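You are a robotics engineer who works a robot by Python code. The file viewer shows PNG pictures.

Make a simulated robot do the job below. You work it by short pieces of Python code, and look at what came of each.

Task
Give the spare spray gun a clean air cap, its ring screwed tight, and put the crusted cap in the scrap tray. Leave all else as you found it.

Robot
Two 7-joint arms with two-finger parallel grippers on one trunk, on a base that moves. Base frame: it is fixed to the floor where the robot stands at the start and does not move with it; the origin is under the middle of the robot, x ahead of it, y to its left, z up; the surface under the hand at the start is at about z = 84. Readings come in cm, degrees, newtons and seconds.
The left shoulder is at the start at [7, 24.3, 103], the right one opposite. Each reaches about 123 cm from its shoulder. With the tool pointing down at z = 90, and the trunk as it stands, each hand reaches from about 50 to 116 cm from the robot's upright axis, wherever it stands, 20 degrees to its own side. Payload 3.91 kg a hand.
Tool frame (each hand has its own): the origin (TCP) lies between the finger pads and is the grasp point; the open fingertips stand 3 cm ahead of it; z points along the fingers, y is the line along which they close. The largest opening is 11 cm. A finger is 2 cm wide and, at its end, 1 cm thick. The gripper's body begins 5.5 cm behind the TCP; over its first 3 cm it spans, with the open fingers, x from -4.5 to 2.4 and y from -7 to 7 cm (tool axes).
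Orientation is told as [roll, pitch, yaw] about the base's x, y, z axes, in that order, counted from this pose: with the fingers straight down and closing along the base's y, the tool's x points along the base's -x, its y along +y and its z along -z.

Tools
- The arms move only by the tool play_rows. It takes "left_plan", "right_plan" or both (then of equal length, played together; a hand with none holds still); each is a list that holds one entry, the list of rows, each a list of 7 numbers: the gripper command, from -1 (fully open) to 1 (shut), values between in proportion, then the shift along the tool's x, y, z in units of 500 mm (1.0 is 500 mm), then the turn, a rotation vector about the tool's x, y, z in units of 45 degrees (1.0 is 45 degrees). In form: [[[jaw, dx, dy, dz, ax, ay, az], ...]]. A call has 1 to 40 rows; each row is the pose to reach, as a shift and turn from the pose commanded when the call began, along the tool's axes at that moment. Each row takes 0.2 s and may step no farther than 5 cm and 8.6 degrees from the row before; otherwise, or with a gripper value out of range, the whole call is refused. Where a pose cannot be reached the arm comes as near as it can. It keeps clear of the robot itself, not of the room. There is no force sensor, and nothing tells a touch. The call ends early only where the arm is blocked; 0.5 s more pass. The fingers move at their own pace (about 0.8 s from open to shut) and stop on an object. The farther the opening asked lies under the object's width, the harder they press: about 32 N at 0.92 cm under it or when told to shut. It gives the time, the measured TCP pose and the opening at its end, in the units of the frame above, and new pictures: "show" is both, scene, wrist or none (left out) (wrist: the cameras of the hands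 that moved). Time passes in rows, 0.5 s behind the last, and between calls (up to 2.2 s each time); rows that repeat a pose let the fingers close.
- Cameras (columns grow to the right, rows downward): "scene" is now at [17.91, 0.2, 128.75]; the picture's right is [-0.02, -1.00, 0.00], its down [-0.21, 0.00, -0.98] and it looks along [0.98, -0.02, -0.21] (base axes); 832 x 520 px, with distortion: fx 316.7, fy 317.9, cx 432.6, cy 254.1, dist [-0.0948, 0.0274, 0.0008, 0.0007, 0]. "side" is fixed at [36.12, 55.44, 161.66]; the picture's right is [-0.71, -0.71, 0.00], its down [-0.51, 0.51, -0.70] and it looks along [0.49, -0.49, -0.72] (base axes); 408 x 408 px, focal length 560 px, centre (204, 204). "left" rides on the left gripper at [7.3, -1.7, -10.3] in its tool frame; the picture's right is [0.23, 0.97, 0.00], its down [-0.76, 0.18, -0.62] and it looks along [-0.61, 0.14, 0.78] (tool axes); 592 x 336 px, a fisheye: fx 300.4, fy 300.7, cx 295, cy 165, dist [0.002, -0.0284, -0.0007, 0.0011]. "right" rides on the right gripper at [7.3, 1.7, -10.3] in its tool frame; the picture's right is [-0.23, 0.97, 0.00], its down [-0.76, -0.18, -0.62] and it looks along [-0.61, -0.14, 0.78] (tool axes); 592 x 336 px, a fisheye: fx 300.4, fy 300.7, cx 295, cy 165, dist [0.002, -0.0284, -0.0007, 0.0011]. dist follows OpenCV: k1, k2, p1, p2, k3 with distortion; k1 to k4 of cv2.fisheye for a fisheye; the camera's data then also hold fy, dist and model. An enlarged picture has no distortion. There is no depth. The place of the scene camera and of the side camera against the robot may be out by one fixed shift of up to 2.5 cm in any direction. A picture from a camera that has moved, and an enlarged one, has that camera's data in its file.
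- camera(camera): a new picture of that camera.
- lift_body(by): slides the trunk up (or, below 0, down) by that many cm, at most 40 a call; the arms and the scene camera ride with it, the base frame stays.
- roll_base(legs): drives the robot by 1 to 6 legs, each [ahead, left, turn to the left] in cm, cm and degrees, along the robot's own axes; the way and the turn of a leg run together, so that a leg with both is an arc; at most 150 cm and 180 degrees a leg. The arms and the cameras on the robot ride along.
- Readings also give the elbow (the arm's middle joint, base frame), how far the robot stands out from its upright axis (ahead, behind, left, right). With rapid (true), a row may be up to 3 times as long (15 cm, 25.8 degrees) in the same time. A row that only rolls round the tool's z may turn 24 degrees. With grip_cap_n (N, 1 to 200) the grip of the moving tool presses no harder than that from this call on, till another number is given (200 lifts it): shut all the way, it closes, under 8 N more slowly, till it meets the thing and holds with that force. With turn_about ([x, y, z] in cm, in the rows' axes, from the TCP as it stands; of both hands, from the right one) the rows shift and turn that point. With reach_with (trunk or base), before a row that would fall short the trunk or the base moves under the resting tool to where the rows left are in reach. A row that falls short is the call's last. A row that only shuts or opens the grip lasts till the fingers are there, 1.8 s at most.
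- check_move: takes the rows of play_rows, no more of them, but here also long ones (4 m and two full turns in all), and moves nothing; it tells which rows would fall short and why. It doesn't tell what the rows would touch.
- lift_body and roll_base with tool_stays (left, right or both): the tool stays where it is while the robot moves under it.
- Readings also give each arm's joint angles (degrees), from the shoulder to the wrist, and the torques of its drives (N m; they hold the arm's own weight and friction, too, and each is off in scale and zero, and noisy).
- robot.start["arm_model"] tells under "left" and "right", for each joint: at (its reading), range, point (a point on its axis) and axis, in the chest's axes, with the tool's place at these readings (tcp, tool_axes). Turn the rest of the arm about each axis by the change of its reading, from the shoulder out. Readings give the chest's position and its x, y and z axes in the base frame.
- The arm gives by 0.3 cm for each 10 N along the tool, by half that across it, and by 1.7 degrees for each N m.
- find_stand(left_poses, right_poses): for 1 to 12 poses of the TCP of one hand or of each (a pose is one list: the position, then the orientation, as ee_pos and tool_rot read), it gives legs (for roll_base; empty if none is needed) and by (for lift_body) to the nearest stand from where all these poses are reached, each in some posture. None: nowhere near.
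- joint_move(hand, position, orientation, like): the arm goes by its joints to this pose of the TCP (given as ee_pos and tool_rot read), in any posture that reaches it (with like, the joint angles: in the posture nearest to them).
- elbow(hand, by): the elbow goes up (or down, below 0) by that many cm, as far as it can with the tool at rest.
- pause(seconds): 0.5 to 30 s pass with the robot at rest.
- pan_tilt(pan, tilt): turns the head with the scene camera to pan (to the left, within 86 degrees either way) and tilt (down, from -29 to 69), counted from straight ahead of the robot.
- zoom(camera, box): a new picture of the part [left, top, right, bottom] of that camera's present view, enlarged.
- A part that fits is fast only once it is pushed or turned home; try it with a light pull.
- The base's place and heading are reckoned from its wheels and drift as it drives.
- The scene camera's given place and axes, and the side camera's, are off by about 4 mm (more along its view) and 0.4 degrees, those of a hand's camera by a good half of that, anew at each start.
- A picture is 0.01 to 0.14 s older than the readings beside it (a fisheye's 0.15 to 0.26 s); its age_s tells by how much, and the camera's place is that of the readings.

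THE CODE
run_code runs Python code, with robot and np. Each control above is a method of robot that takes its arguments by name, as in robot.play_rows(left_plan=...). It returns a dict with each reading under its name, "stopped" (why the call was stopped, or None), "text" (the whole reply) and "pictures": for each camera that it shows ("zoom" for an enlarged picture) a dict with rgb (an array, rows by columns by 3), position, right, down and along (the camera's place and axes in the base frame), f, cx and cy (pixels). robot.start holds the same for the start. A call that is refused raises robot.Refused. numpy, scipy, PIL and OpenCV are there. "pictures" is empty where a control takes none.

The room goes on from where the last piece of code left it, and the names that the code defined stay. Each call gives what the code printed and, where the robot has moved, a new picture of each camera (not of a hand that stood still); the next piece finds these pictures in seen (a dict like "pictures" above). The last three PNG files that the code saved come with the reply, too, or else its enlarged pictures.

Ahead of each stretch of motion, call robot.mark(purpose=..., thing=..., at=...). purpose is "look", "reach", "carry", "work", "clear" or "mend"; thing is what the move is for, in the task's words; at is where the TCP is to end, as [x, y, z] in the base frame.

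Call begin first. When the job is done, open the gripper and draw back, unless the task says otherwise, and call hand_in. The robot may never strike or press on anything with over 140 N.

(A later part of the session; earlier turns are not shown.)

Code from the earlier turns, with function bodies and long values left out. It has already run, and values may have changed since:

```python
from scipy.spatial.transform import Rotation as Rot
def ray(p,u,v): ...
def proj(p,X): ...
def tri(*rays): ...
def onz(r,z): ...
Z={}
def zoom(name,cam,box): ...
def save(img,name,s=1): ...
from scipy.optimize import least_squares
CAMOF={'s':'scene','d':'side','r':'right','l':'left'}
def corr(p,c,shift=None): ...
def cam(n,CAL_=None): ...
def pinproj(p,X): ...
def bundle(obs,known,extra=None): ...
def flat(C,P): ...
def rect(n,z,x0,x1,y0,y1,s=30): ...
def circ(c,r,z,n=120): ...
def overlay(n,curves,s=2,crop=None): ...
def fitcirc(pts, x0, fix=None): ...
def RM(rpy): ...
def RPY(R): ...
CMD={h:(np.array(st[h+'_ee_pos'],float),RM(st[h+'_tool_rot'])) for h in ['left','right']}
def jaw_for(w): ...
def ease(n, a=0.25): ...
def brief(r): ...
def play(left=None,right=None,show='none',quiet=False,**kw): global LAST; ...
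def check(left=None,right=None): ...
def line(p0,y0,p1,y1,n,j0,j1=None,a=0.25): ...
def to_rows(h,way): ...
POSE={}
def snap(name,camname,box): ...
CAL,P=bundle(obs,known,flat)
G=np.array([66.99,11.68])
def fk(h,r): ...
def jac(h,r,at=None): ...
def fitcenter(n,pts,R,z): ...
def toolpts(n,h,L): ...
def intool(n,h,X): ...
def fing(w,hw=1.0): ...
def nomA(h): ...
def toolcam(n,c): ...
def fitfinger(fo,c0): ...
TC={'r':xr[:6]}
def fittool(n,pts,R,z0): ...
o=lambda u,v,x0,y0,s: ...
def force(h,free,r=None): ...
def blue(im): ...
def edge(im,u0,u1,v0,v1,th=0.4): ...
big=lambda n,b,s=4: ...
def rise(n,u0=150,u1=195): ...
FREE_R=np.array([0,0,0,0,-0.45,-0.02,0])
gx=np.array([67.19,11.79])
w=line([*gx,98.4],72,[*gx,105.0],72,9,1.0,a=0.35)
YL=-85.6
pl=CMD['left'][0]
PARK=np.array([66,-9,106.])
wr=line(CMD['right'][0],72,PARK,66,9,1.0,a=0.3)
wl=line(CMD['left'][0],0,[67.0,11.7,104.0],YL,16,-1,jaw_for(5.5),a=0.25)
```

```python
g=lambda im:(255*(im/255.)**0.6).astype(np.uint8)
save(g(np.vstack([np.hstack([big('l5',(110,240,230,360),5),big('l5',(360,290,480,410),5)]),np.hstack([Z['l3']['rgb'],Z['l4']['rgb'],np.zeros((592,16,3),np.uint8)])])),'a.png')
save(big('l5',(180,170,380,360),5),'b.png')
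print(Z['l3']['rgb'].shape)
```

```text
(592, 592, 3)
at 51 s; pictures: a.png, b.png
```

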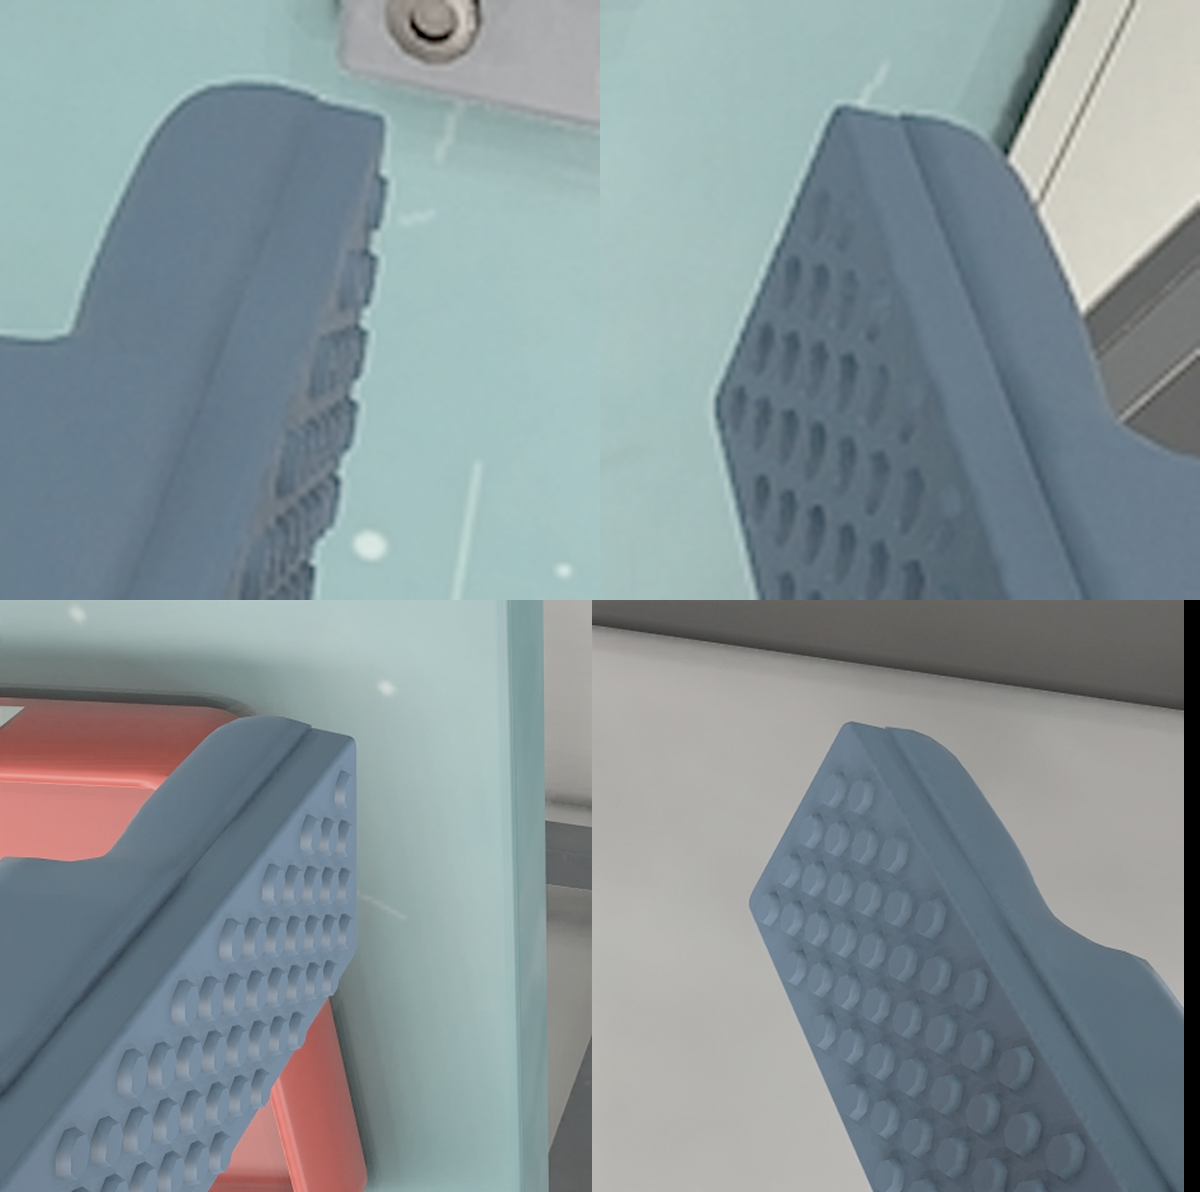

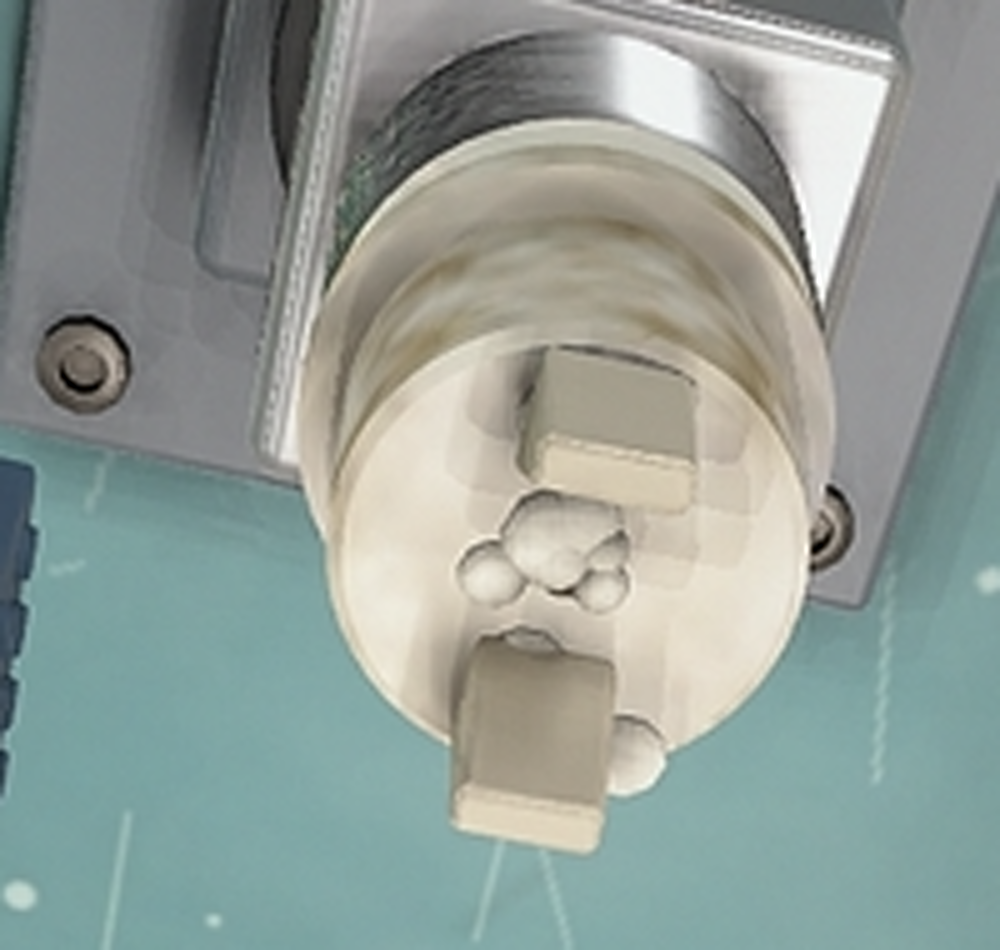

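```python
fl=[('l5',5.59,-1,1,(186.8,262.8)),('l5',5.59,1,1,(407.2,310.2)),('l5',5.59,1,-1,(382.4,370.6)),
('l3',11,-1,1,(357,136)),('l3',11,-1,-1,(357,350)),('l4',11,1,1,(254,120)),('l4',11,1,-1,(155,303))]
xl=fitfinger(fl,CAL['l']*0.3); TC['l']=xl[:6]
def pnp(n,ob,circles=()):
    h=CAMOF[n[0]]; p0,R0_=POSE[n][h]; c=toolcam(n,TC[n[0]])
    def un(x): return p0+x[:3],Rot.from_rotvec(np.radians(x[3:6])).as_matrix()@R0_
    def res(x):
        p,R=un(x); r=[]
        for X,uv,s in ob: r+=list((pinproj(c,(np.array(X)-p)@R)[0]-uv)/s)
        for ctr,rad,z,pts in circles:
            for uv in pts:
                o_,d=ray(c,*uv); X=onz((p+R@o_,R@d),z); r.append((np.hypot(*(X[:2]-ctr))-rad)/0.02)
        r+=list(x[:3]/0.4)+list(x[3:]/0.25)
        return r
    s=least_squares(res,np.zeros(6)); p,R=un(s.x)
    print('true tcp',p,'rpy',RPY(R),'res',np.round(s.fun,1)); return p,R
pts=[o(u,v,180,170,5) for u,v in [(327,560),(809,560),(570,324),(420,365),(720,362),(355,660),(430,735),(770,670),(700,735)]]
print('cap top in tool',fittool('l5',pts,1.45,5.3))
pT,RT=pnp('l5',[(P['NL'],(228,17.5),1),(P['FL'],(407,68),1),(P['NR'],(196.4,242.5),1),(P['hornL'],(302.6,265.2),2),(P['hornR'],(285.2,334),2),(P['blob'],(304.8,320.8),2)],[(G,1.45,98.68,pts)])
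print('cmd',CMD['left'][0],'cmd-true',CMD['left'][0]-pT)
```

```text
[-0.204  0.154  0.108 -0.094 -0.27   0.091  0.975  2.996  0.096] [ 0.6 -0.3  0.4  0.3  0.3  0.3  0.3 -0.2 -0.4  0.2 -0.1  0.3 -0.2 -0.3 -0.8  0.5  0.7 -0.2 -1.1  0.8 -0.5 -0.1  0.6]
cap top in tool (array([0.004, 0.073, 5.407]), array([-0.01, -0.01, -0.03,  0.01,  0.03,  0.01,  0.  , -0.  , -0.  ]))
true tcp [ 66.956  11.677 104.154] rpy [ -0.471   0.213 -85.685] res [-0.6 -0.1 -0.   0.1 -0.3  0.1  0.7  0.4 -0.   1.3 -0.1  2.7 -0.2 -0.1 -1.5  0.4  1.4  0.9  0.7  0.2  0.2  0.6 -0.   0.3 -0.   1.1  0.1]
cmd [ 67.   11.7 104. ] cmd-true [ 0.044  0.023 -0.154]
at 51 s; pictures: none, as the robot has not moved
```

```python
CAP_AT=np.array([67.05,11.70])
w=line(CMD['left'][0],YL,[*CAP_AT,99.9],YL,6,jaw_for(5.5),jaw_for(4.6),a=0.35)
w+=[(1.0,w[-1][1],w[-1][2])]
r=play(left=w)
FREE_L=np.array([0,0,0,0,0.11,-0.08,0])
print(force('left',FREE_L))
snap('l6','left',[190,40,410,260]); snap('s14','scene',[310,330,410,430]); snap('d14','side',[232,215,322,305])
```

```text
stopped None
  time_s 53.5
  left_ee_pos [67.06, 11.85, 100.18]
  left_tool_rot [-0.2, 0.2, -85.7]
  left_width 2.8
  left_joint angles [97.3, 42.0, -79.4, 114.7, 101.1, -101.7, -11.3]
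  left_joint torques [39.51, -2.85, 20.67, -2.79, 0.14, -0.15, 0.25]
  right_ee_pos [65.68, -9.13, 106.21]
  right_tool_rot [0.0, -0.2, 66.1]
  right_width 4.68
  right_joint angles [101.6, 38.9, -77.7, 113.1, -74.3, 103.9, -169.0]
  right_joint torques [40.39, -3.37, 15.38, -2.04, -0.45, 0.01, -0.5]
  chest position [1.02, 0.03, 102.81]
(array([-0.231,  0.281]), np.float64(0.25))
at 54 s; pictures: scene, left, side, 095_zoom.png, 096_zoom.png, 097_zoom.png
```

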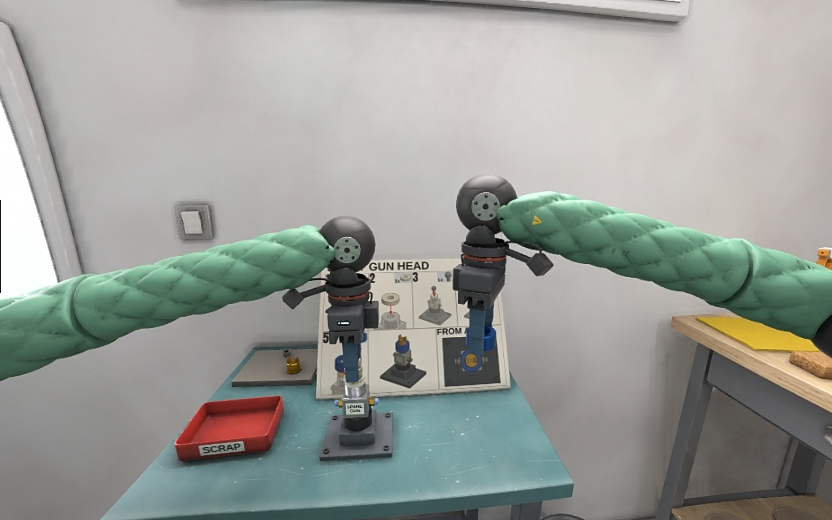

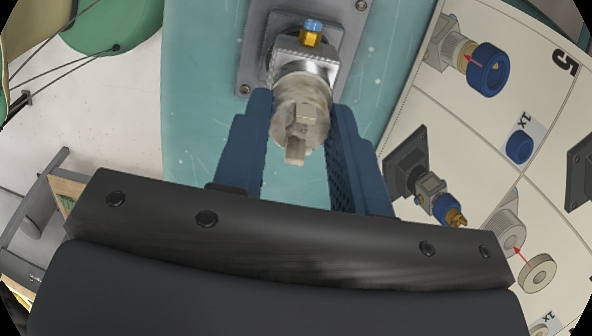

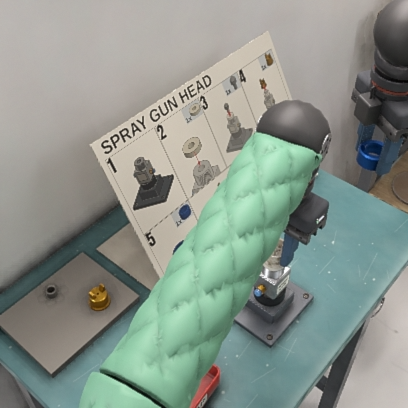

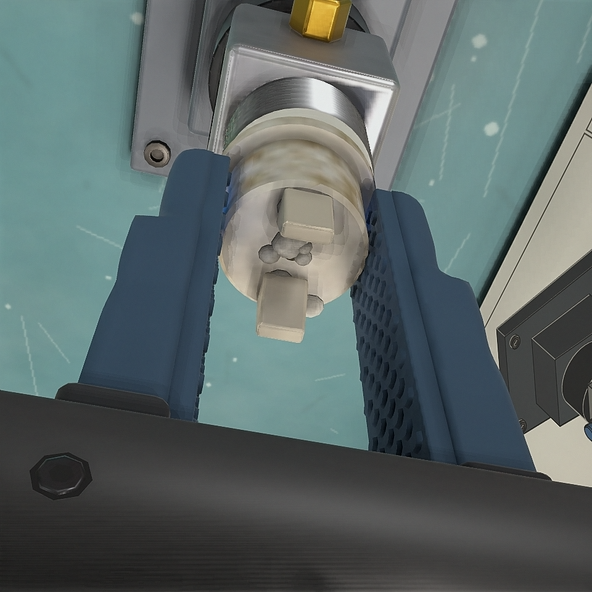

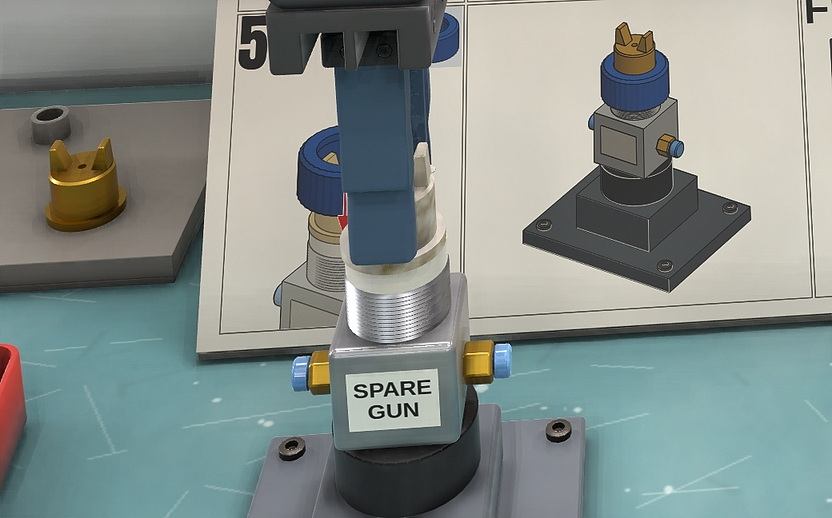

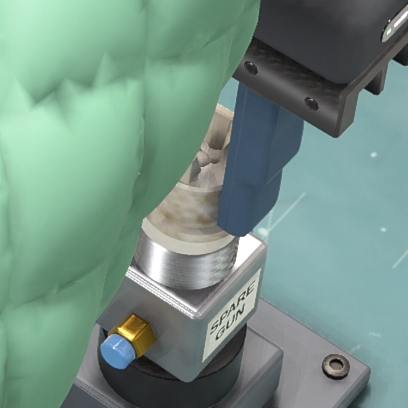

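```python
robot.mark(purpose="carry", thing="crusted cap", at=[67.05,11.7,104.2])
w=line([*CAP_AT,99.9],YL,[*CAP_AT,104.2],YL,8,1.0,a=0.4)
r=play(left=w)
snap('l7','left',[190,0,410,220]); snap('s15','scene',[310,330,410,430]); snap('d15','side',[232,215,322,305])
```

```text
stopped None
  time_s 55.5
  left_ee_pos [66.81, 11.69, 104.36]
  left_tool_rot [-0.2, 0.2, -85.7]
  left_width 2.8
  left_joint angles [102.1, 41.4, -80.4, 112.9, 105.0, -102.5, -11.8]
  left_joint torques [36.94, -4.26, 21.08, -4.34, 0.04, -0.22, 0.2]
  right_ee_pos [65.66, -9.14, 106.22]
  right_tool_rot [0.0, -0.2, 66.1]
  right_width 4.68
  right_joint angles [101.7, 38.8, -77.6, 113.0, -74.2, 104.0, -169.0]
  right_joint torques [40.59, -4.56, 14.95, -5.16, -0.28, 0.06, -0.34]
  chest position [1.03, 0.02, 102.57]
at 55 s; pictures: scene, left, side, 100_zoom.png, 101_zoom.png, 102_zoom.png
```

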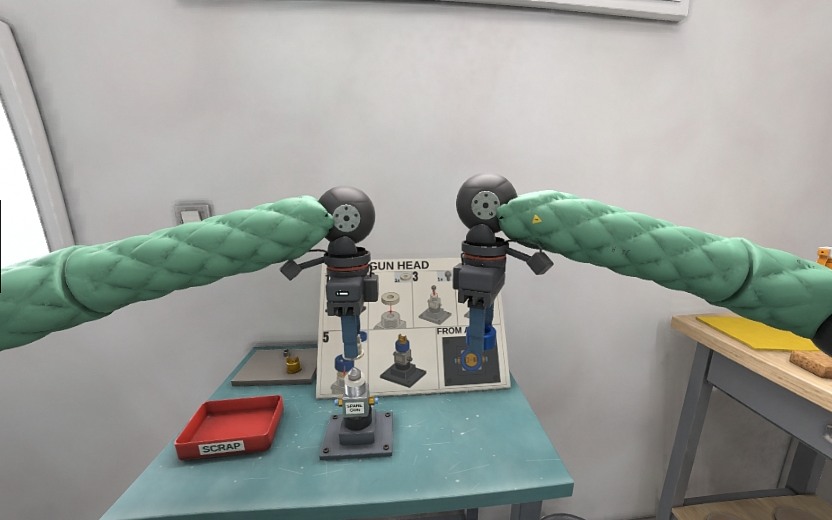

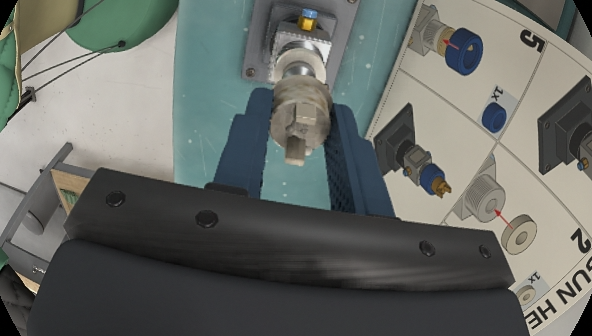

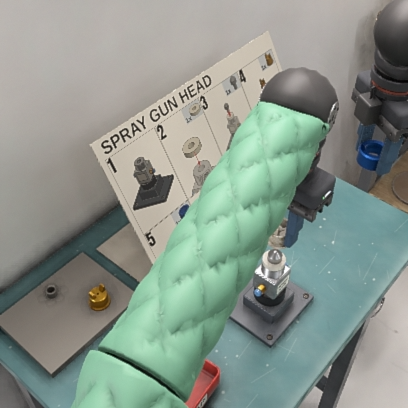

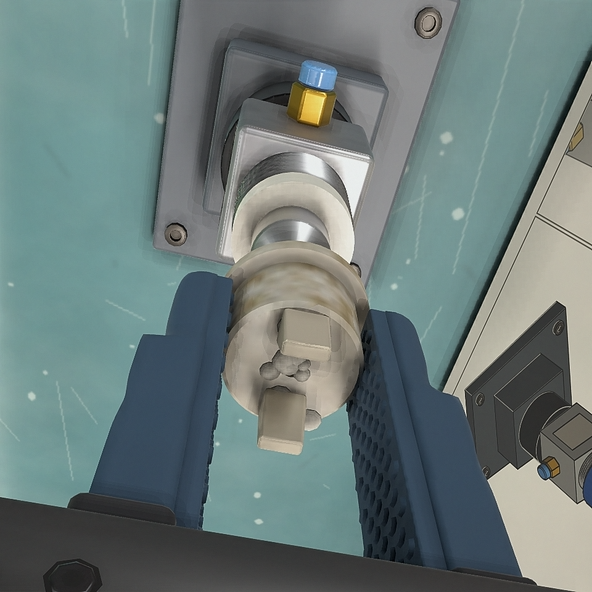

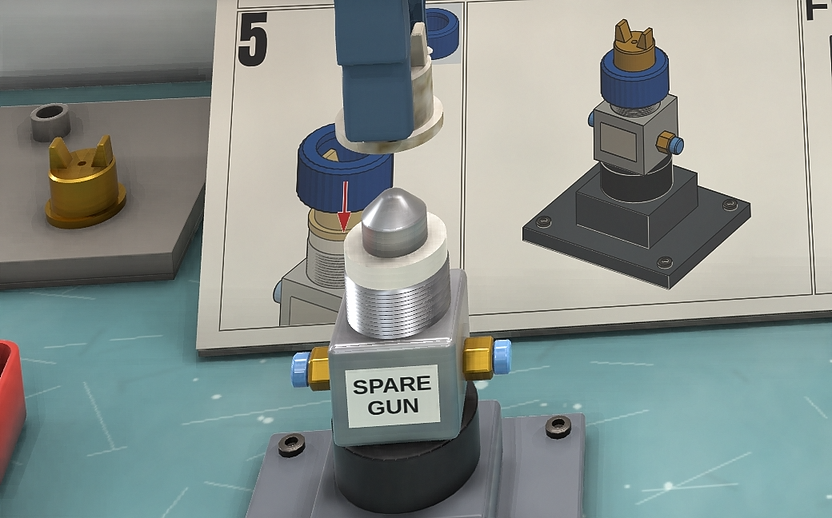

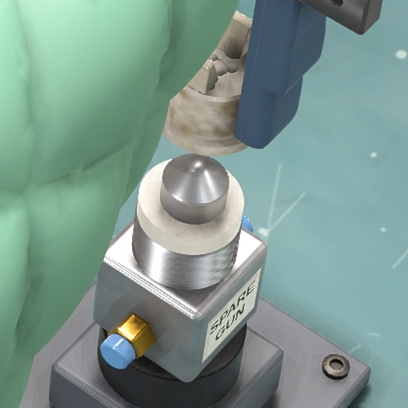

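```python
for nm,oo in [('dotA',{'s0':(632,340),'r2':(368,417),'r3':(0,0)}),]: pass
def truecam(n,p,R):
    c=toolcam(n,TC[n[0]]); q=dict(c); q['position']=p+R@c['position']
    for k in ['right','down','along']: q[k]=R@c[k]
    return q
cl5=truecam('l5',pT,RT)
X=onz(ray(cl5,431,226),84.2); print(X,[ (n,pinproj(cam(n),X)) for n in ['r2','r3','s0','d0','r0','l0']])
print(tri(ray(cl5,431,226),ray(cam('r3'),135,124),ray(cam('r2'),426,205)))
def bez(Ps,n,a=0.25):
    Ps=np.array(Ps,float); t=np.linspace(0,1,400)[:,None]
    from math import comb
    m=len(Ps)-1
    C=sum(comb(m,i)*(1-t)**(m-i)*t**i*Ps[i] for i in range(m+1))
    L=np.r_[0,np.cumsum(np.linalg.norm(np.diff(C,axis=0),axis=1))]
    return np.stack([np.interp(ease(n,a)*L[-1],L,C[:,k]) for k in range(3)],1)
TR=np.array([67.5,34.5,88.3])
path=bez([[*CAP_AT,104.2],[67.2,27,104.5],[67.5,34.5,100],TR],15,0.35)
print(path)
w=[(1.0,p,RM([0,0,YL])) for p in path]
check(left=w)
save(overlay('l1',[circ(TR,1.75,84.5)],1),'a.png')
```

```text
[75.207 10.654 84.2  ] [('r2', array([[441.557, 117.365]])), ('r3', array([[117.803,  34.944]])), ('s0', array([[480.394, 256.68 ]])), ('d0', array([[ 88.917, 158.159]])), ('r0', array([[155.491, 447.306]])), ('l0', array([[295.153, 443.245]]))]
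(array([72.452, 11.225, 92.717]), [1.6, 0.26, 1.38])
[[ 67.053  12.013 104.205]
 [ 67.063  12.952 104.214]
 [ 67.08   14.516 104.199]
 [ 67.107  16.704 104.107]
 [ 67.148  19.508 103.844]
 [ 67.201  22.721 103.271]
 [ 67.263  25.857 102.3  ]
 [ 67.33   28.77  100.795]
 [ 67.395  31.24   98.644]
 [ 67.448  33.017  95.917]
 [ 67.48   33.95   93.264]
 [ 67.494  34.339  91.11 ]
 [ 67.499  34.47   89.551]
 [ 67.5    34.498  88.613]
 [ 67.5    34.5    88.3  ]]
every row is in reach
at 55 s; pictures: scene, side, a.png
```

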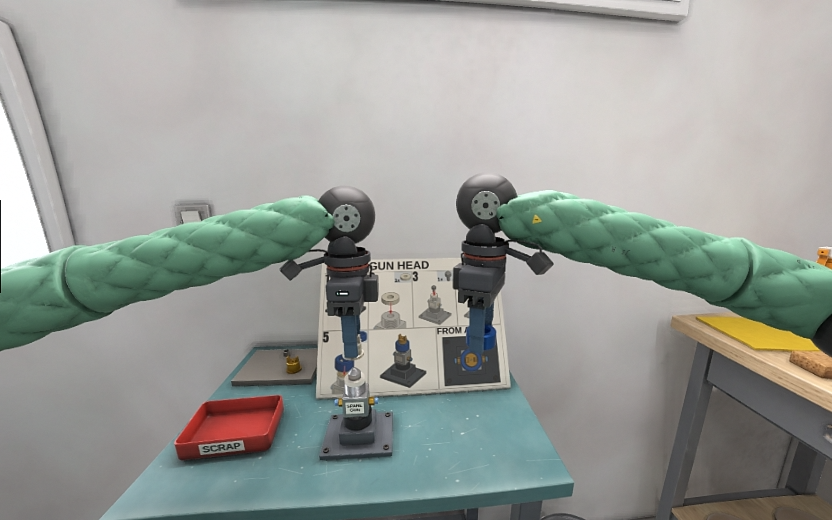

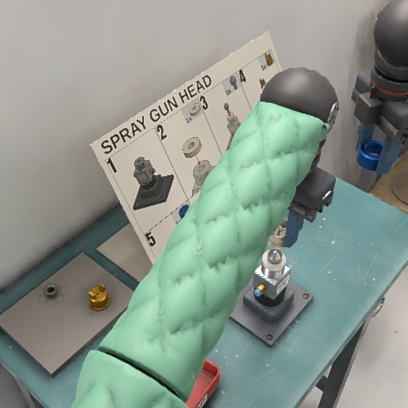

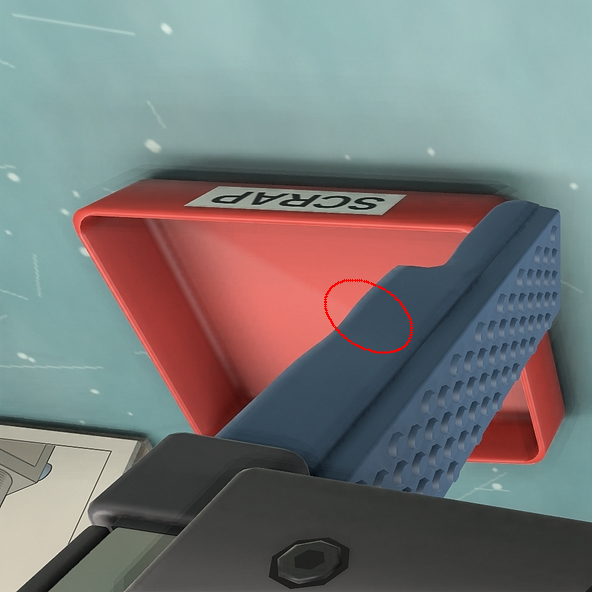

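```python
TR=np.array([67.5,34.5,88.2])
robot.mark(purpose="carry", thing="crusted cap", at=TR.tolist())
path=bez([[*CAP_AT,104.2],[67.2,27,104.5],[67.5,34.5,100],TR],15,0.35)
w=[(1.0,p,RM([0,0,YL])) for p in path]
r=play(left=w)
snap('l8','left',[190,0,410,220]); snap('s16','scene',[170,360,300,470]); snap('s17','scene',[320,345,395,420])
```

```text
stopped None
  time_s 59.5
  left_ee_pos [67.36, 34.42, 88.2]
  left_tool_rot [-0.2, 0.1, -85.7]
  left_width 2.8
  left_joint angles [89.0, 64.7, -83.4, 117.4, 91.8, -95.2, -33.0]
  left_joint torques [30.67, -0.42, 21.0, -0.65, 0.02, -0.1, 0.25]
  right_ee_pos [65.7, -9.02, 106.18]
  right_tool_rot [0.0, -0.1, 66.1]
  right_width 4.68
  right_joint angles [101.3, 38.9, -77.8, 113.1, -74.5, 103.7, -169.1]
  right_joint torques [40.98, -3.78, 14.96, -4.35, -0.33, 0.14, -0.24]
  chest position [0.9, 0.18, 103.13]
at 60 s; pictures: scene, left, side, 107_zoom.png, 108_zoom.png, 109_zoom.png
```

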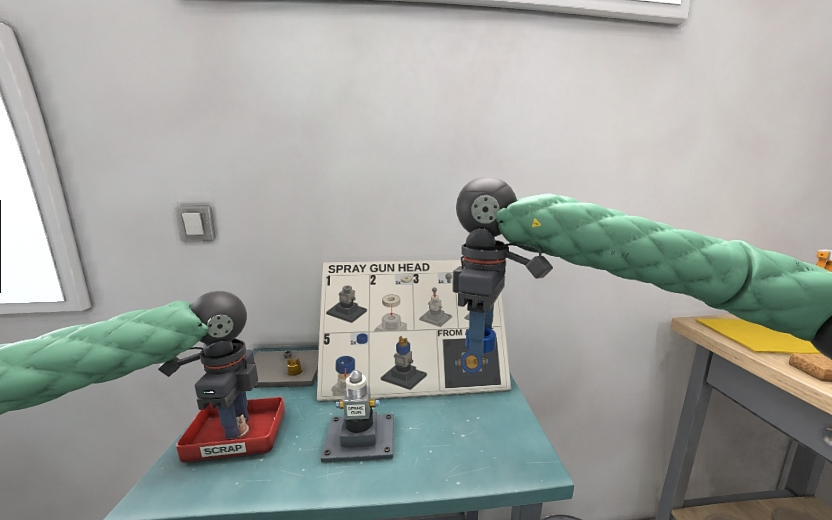

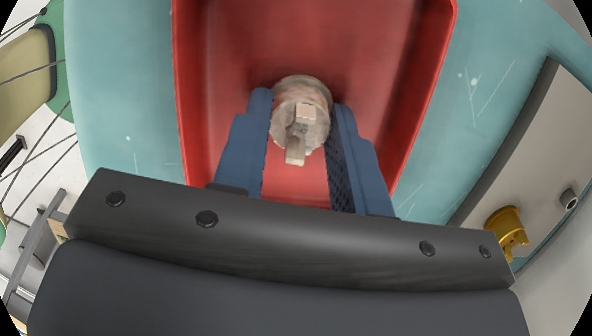

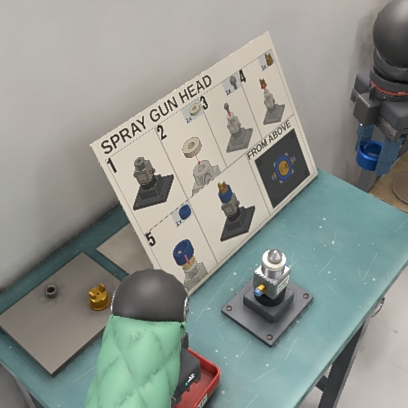

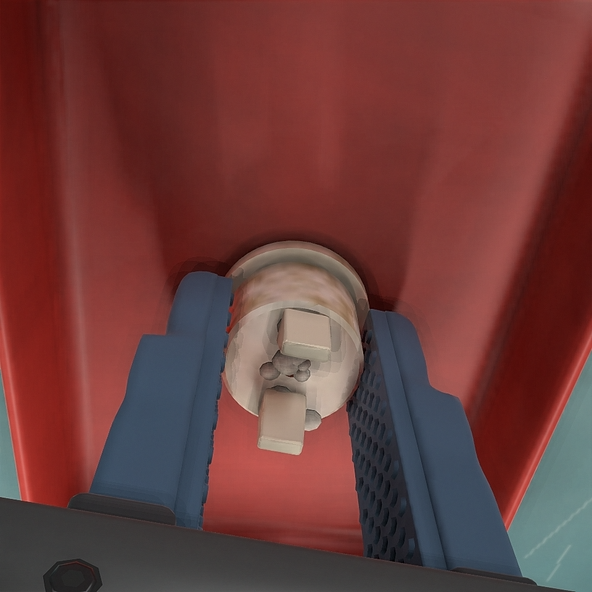

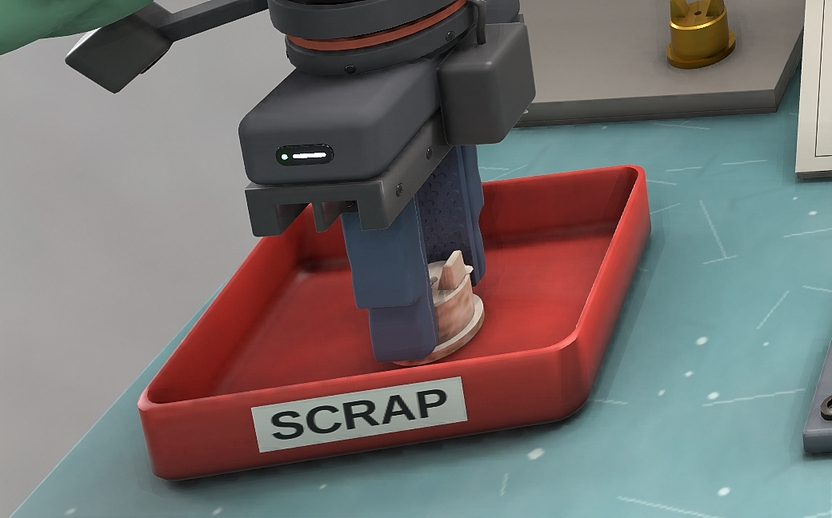

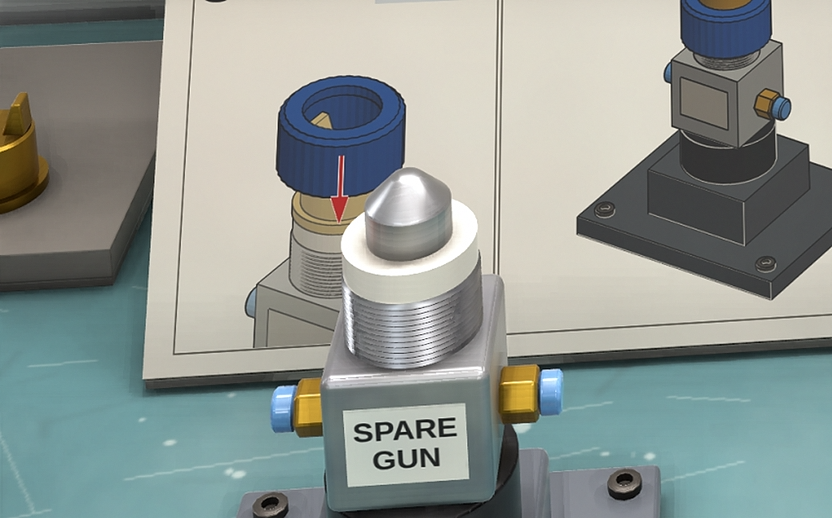

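```python
CL=np.array([86.05,31.0])
robot.mark(purpose="clear", thing="crusted cap", at=[67.5,34.5,92.5])
jl=jaw_for(5.2)
w=[(jl,TR,RM([0,0,YL]))]+[(jl,TR+[0,0,dz],RM([0,0,YL])) for dz in (0.5,1.8,3.6)]
r=play(left=w,quiet=True)
robot.mark(purpose="reach", thing="clean air cap", at=[86.05,31.0,89.1])
p=CMD['left'][0]
path=bez([p,[68,34.5,97],[82,31.5,97],[*CL,93.6]],11,0.3)
ys=YL+(-83.6-YL)*ease(11,0.3)
w=[(jl,q,RM([0,0,y])) for q,y in zip(path,ys)]
r=play(left=w)
snap('l9','left',[190,0,410,220]); snap('s18','scene',[230,300,340,410]); snap('s19','scene',[170,360,300,470])
```

```text
stopped None
  time_s 63.6
  left_ee_pos [86.05, 31.1, 93.92]
  left_tool_rot [0.0, 0.3, -83.8]
  left_width 5.19
  left_joint angles [93.9, 47.6, -84.3, 90.0, 92.2, -98.3, -41.0]
  left_joint torques [43.28, -2.1, 21.64, -0.58, -0.05, -0.04, 0.19]
  right_ee_pos [65.68, -9.04, 106.2]
  right_tool_rot [0.0, -0.1, 66.1]
  right_width 4.68
  right_joint angles [101.8, 38.9, -78.0, 113.2, -74.3, 103.6, -168.9]
  right_joint torques [43.28, -3.87, 16.9, -3.01, -0.43, -0.1, -0.28]
  chest position [1.1, 0.14, 103.07]
at 64 s; pictures: scene, left, side, 113_zoom.png, 114_zoom.png, 115_zoom.png
```

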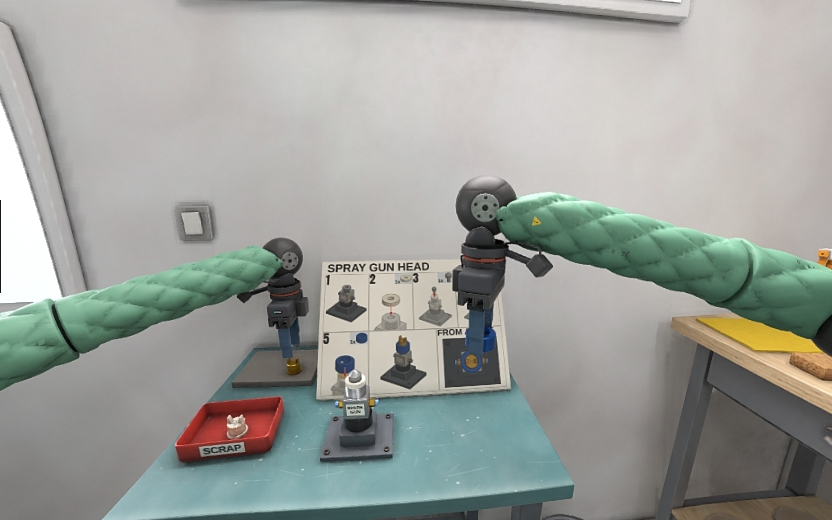

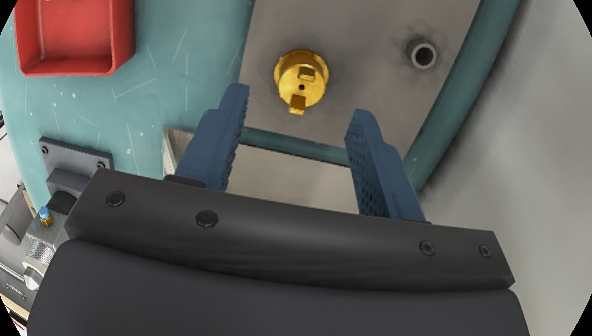

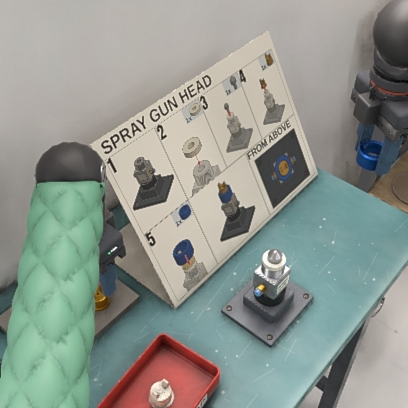

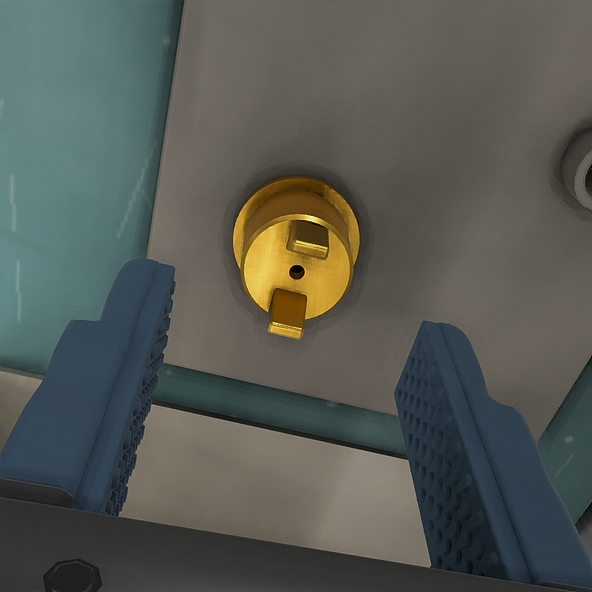

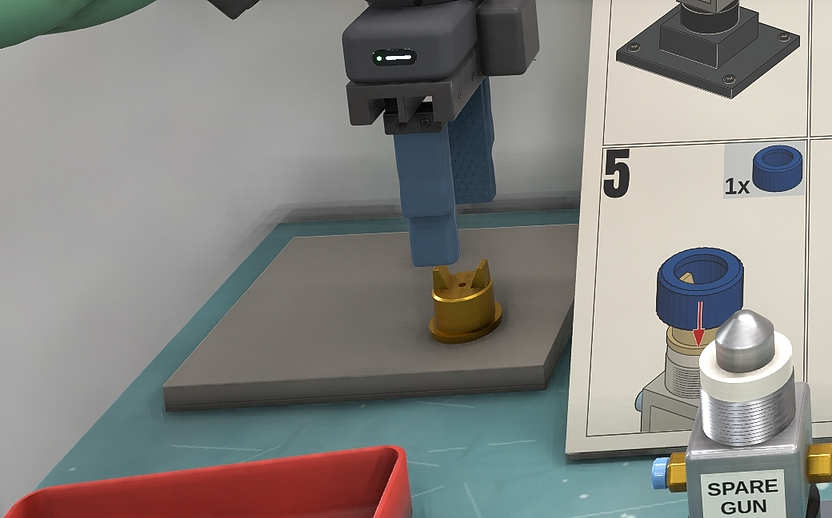

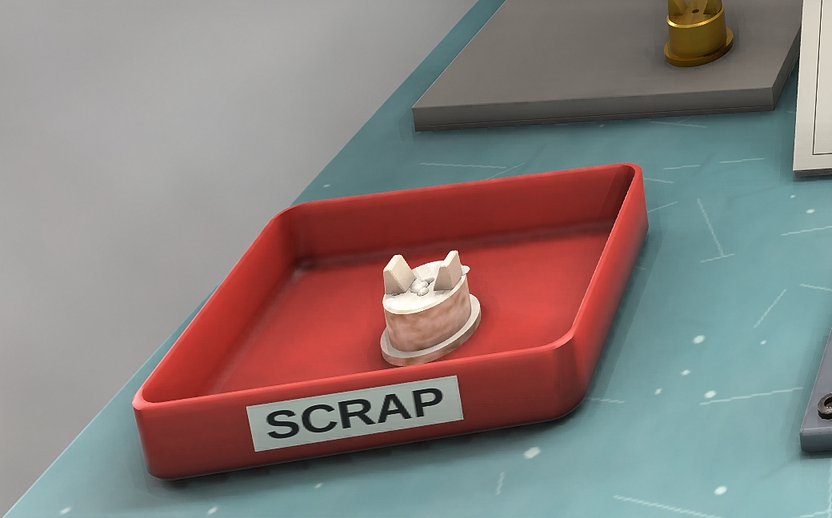

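```python
save(np.hstack([big('l9',(220,165,380,350),5)[:900],np.pad(big('l7',(210,230,380,460),4)[:900],((0,0),(0,0),(0,0)))]),'a.png')
```

```text
at 64 s; pictures: a.png
```

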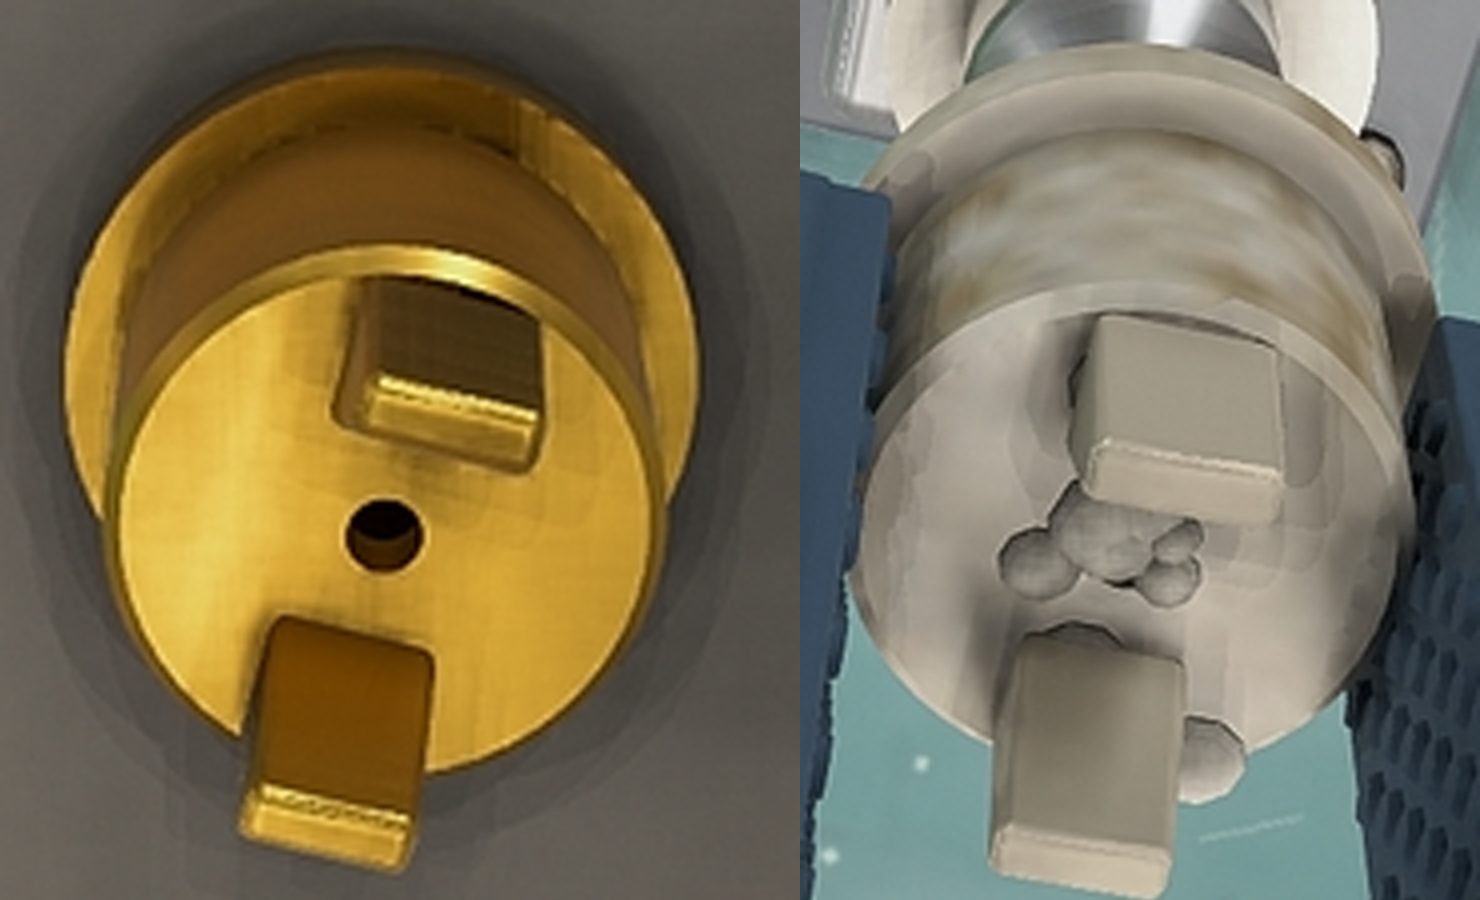

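```python
pts=[o(u,v,220,165,5) for u,v in [(102,520),(667,520),(390,240),(240,281),(540,281),(140,660),(235,740),(440,773),(560,725),(635,630)]]
c9,_=fittool('l9',pts,1.45,5.8); print('clean top',c9,_)
pts7=[o(u-800,v,210,230,4) for u,v in [(850,540),(1415,540),(1140,280),(990,325),(1290,322),(890,660),(985,735),(1250,748),(1350,685)]]
c7,_=fittool('l7',pts7,1.45,1.4); print('old top in hand',c7,_)
def horn(n,a,b,z):
    c=toolcam(n,TC['l']); A=onz(ray(c,*a),z);B=onz(ray(c,*b),z); d=A-B
    return (A+B)/2,np.degrees(np.arctan2(d[1],d[0])),np.linalg.norm(d)
print(horn('l9',o(452,418,220,165,5),o(326,832,220,165,5),c9[2]-1.3))
print(horn('l7',o(1185-800,485,210,230,4),o(1080-800,866,210,230,4),c7[2]-1.3))
print('hole',onz(ray(toolcam('l9',TC['l']),*o(385,536,220,165,5)),c9[2]-0.05))
```

```text
clean top [0.1   0.124 6.228] [-0.01 -0.01  0.   -0.01  0.01  0.02 -0.01 -0.01  0.02 -0.01]
old top in hand [-0.049  0.02   1.758] [ 0.   -0.01  0.02 -0.03  0.    0.02 -0.01 -0.01  0.01]
(array([0.116, 0.113, 4.928]), np.float64(1.9078822717684387), np.float64(2.2156637998972606))
(array([-0.049, -0.012,  0.458]), np.float64(-0.7916955136507423), np.float64(2.2355258846756323))
hole [0.063 0.139 6.178]
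at 64 s; pictures: none, as the robot has not moved
```

```python
CL=np.array([86.13,31.13])
w=line(CMD['left'][0],-83.6,[*CL,89.05],YL,6,jl,jaw_for(4.6),a=0.35)
w+=[(1.0,w[-1][1],w[-1][2])]
r=play(left=w)
print(force('left',FREE_L))
snap('l10','left',[190,0,410,220]); snap('s20','scene',[250,325,330,400])
save(np.hstack([big('l10',(200,220,390,460),4),big('l7',(200,220,390,460),4)]),'a.png')
save(Z['s20']['rgb'],'b.png')
```

```text
stopped None
  time_s 65.6
  left_ee_pos [86.08, 31.14, 89.21]
  left_tool_rot [-0.2, -0.1, -85.6]
  left_width 2.79
  left_joint angles [90.7, 47.9, -84.5, 90.5, 90.3, -95.7, -43.2]
  left_joint torques [43.04, -0.76, 22.41, -0.44, 0.15, -0.08, 0.28]
  right_ee_pos [65.71, -9.03, 106.17]
  right_tool_rot [0.0, -0.1, 66.1]
  right_width 4.68
  right_joint angles [101.8, 38.9, -78.0, 113.1, -74.3, 103.6, -169.0]
  right_joint torques [41.15, -5.63, 16.06, -3.16, -0.36, 0.11, -0.11]
  chest position [1.11, 0.15, 103.04]
(array([-0.13 , -0.141]), np.float64(0.28))
at 66 s; pictures: scene, left, side, a.png, b.png
```

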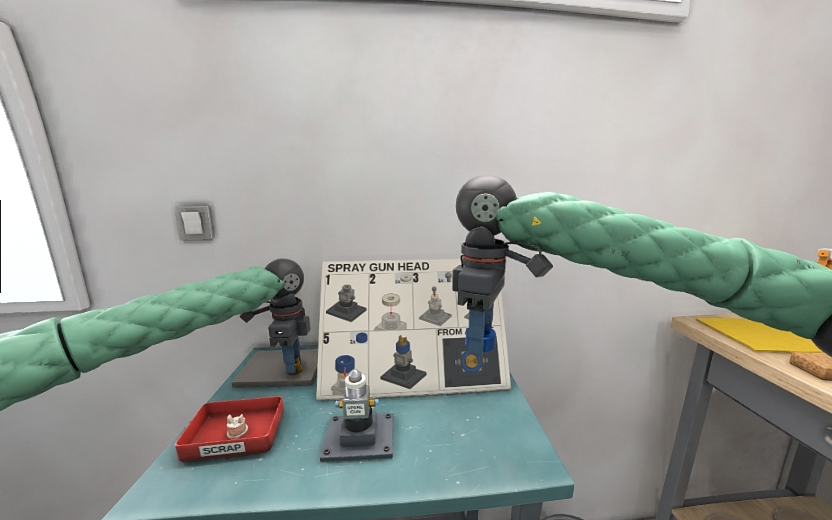

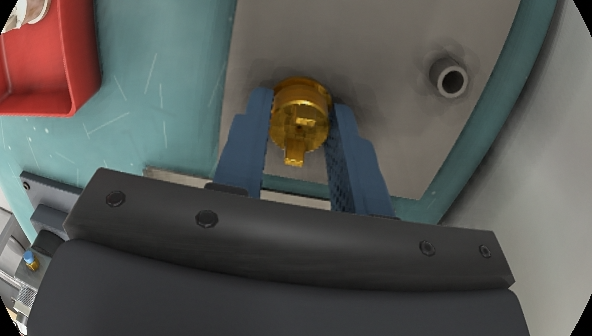

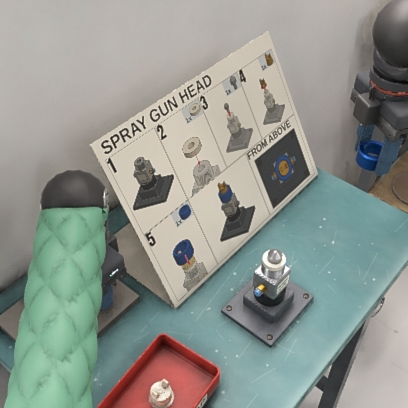

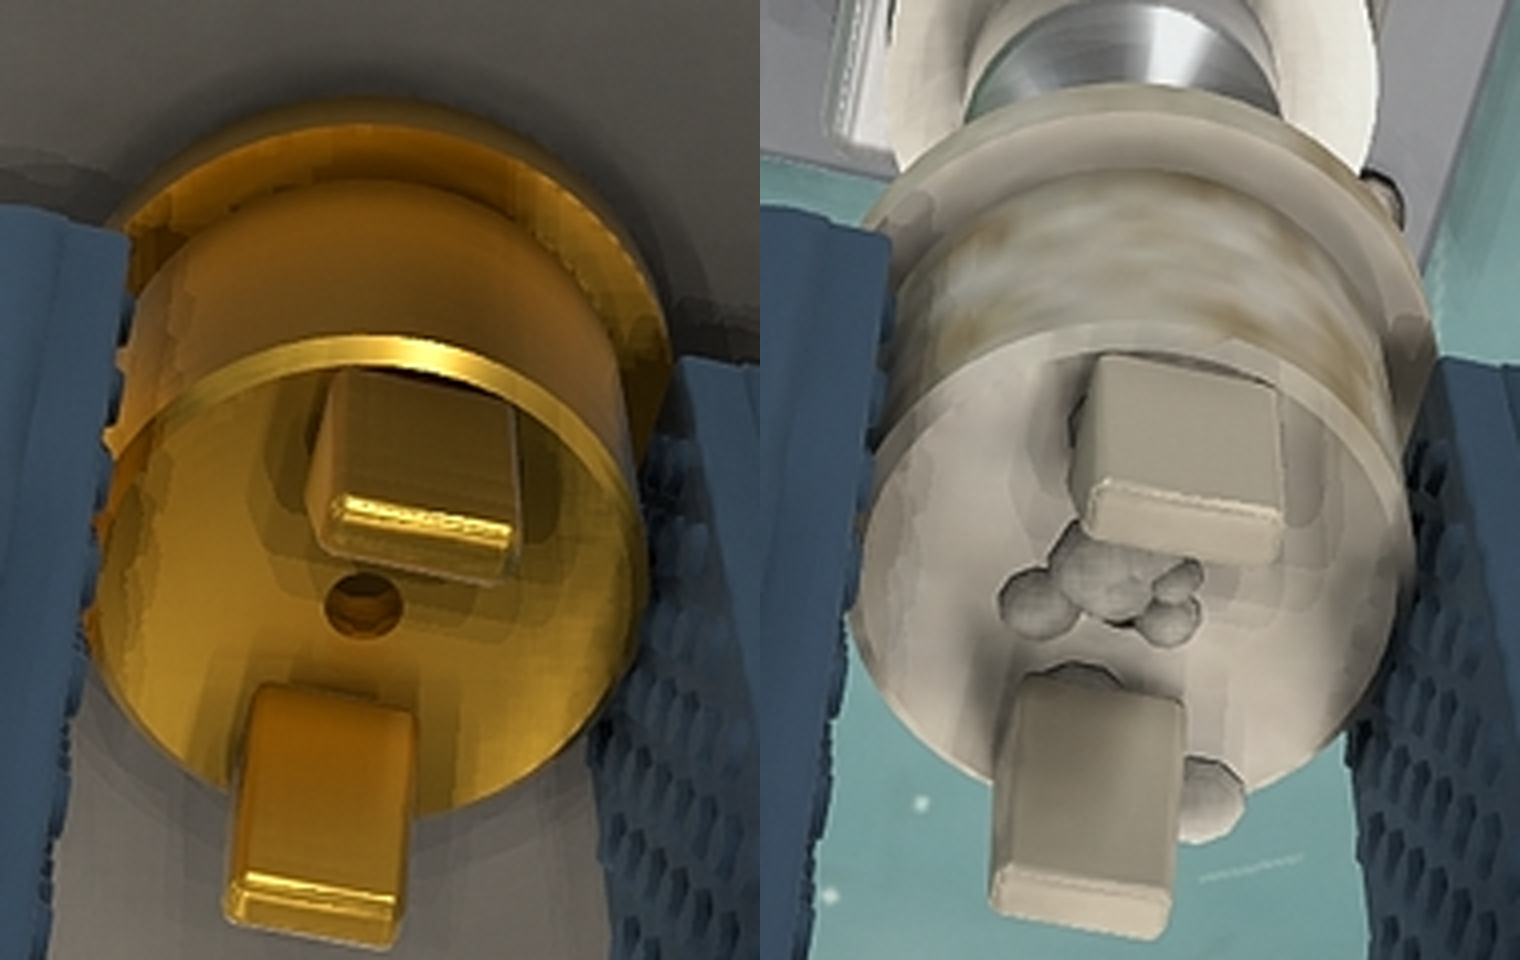

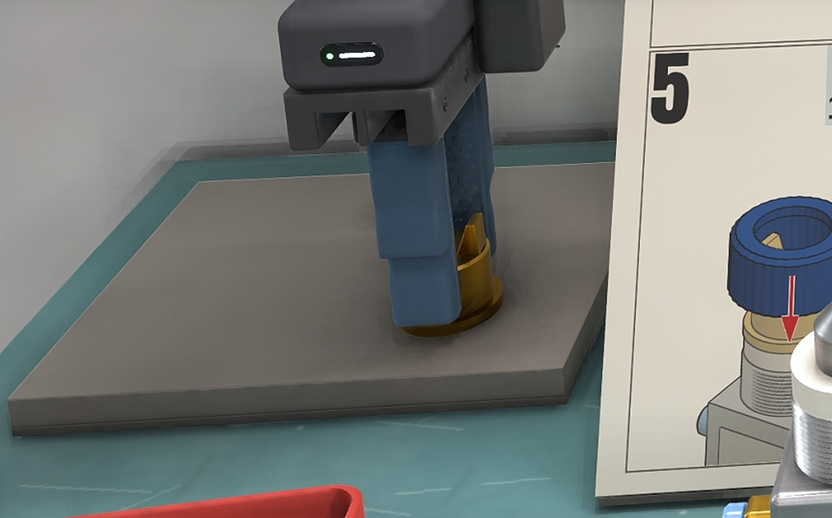

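```python
robot.mark(purpose="carry", thing="clean air cap", at=[67.05,11.75,99.9])
end=np.array([67.05,11.75,104.2])
path=bez([[*CL,89.05],[86.1,31.3,101],[74,34,107],[67,24,107],end],18,0.3)
# clearance of the hand's box to the board
B0,Bt,Br=np.array([77.2,22.8,84.5]),np.array([92,23.95,110.9]),np.array([79.0,-18.2,84.5])
uu,vv=np.meshgrid(np.linspace(0,1,40),np.linspace(0,1,60)); BP=B0+uu.reshape(-1,1)*(Bt-B0)+vv.reshape(-1,1)*(Br-B0)
def clear(p,R):
    L=(BP-p)@R
    d=lambda lo,hi: np.linalg.norm(np.maximum(0,np.maximum(np.array(lo)-L,L-np.array(hi))),axis=1).min()
    return min(d([-1.8,-3,-5.5],[1.8,3,4]),d([-5,-7,-30],[9,7,-5.5]))
print([round(clear(p,RM([0,0,YL])),1) for p in path])
w=[(1.0,p,RM([0,0,YL])) for p in path]
if min(clear(p,RM([0,0,YL])) for p in path)>2:
    r=play(left=w)
    snap('l11','left',[190,0,410,220]); snap('s21','scene',[310,330,410,430]); snap('d16','side',[232,215,322,305])
    save(np.hstack([big('l11',(130,0,460,460),2),big('l7',(130,0,460,460),2)]),'a.png')
    save(np.hstack([big('s21',(300,0,500,360),3),big('s15',(300,0,500,360),3)]),'b.png')
    save(np.hstack([big('d16',(120,0,330,300),3),big('d15',(120,0,330,300),3)]),'c.png')
```

```text
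[np.float64(2.6), np.float64(2.6), np.float64(2.7), np.float64(2.8), np.float64(3.0), np.float64(3.1), np.float64(3.4), np.float64(5.2), np.float64(7.7), np.float64(9.6), np.float64(11.3), np.float64(12.8), np.float64(13.8), np.float64(14.2), np.float64(14.4), np.float64(14.4), np.float64(14.3), np.float64(14.3)]
  stopped None
  time_s 69.7
  left_ee_pos [66.99, 11.75, 104.41]
  left_tool_rot [0.0, 0.0, -85.6]
  left_width 2.79
  left_joint angles [101.8, 41.5, -80.2, 113.1, 104.9, -102.3, -11.8]
  left_joint torques [39.27, -3.36, 20.7, -4.07, 0.02, -0.05, 0.23]
  right_ee_pos [65.67, -9.03, 106.26]
  right_tool_rot [0.0, -0.2, 66.1]
  right_width 4.68
  right_joint angles [101.9, 38.8, -78.1, 113.0, -74.2, 103.6, -169.0]
  right_joint torques [40.46, -3.24, 15.68, -3.56, -0.35, 0.29, -0.02]
  chest position [1.11, -0.01, 102.95]
at 70 s; pictures: scene, left, side, a.png, b.png, c.png
```

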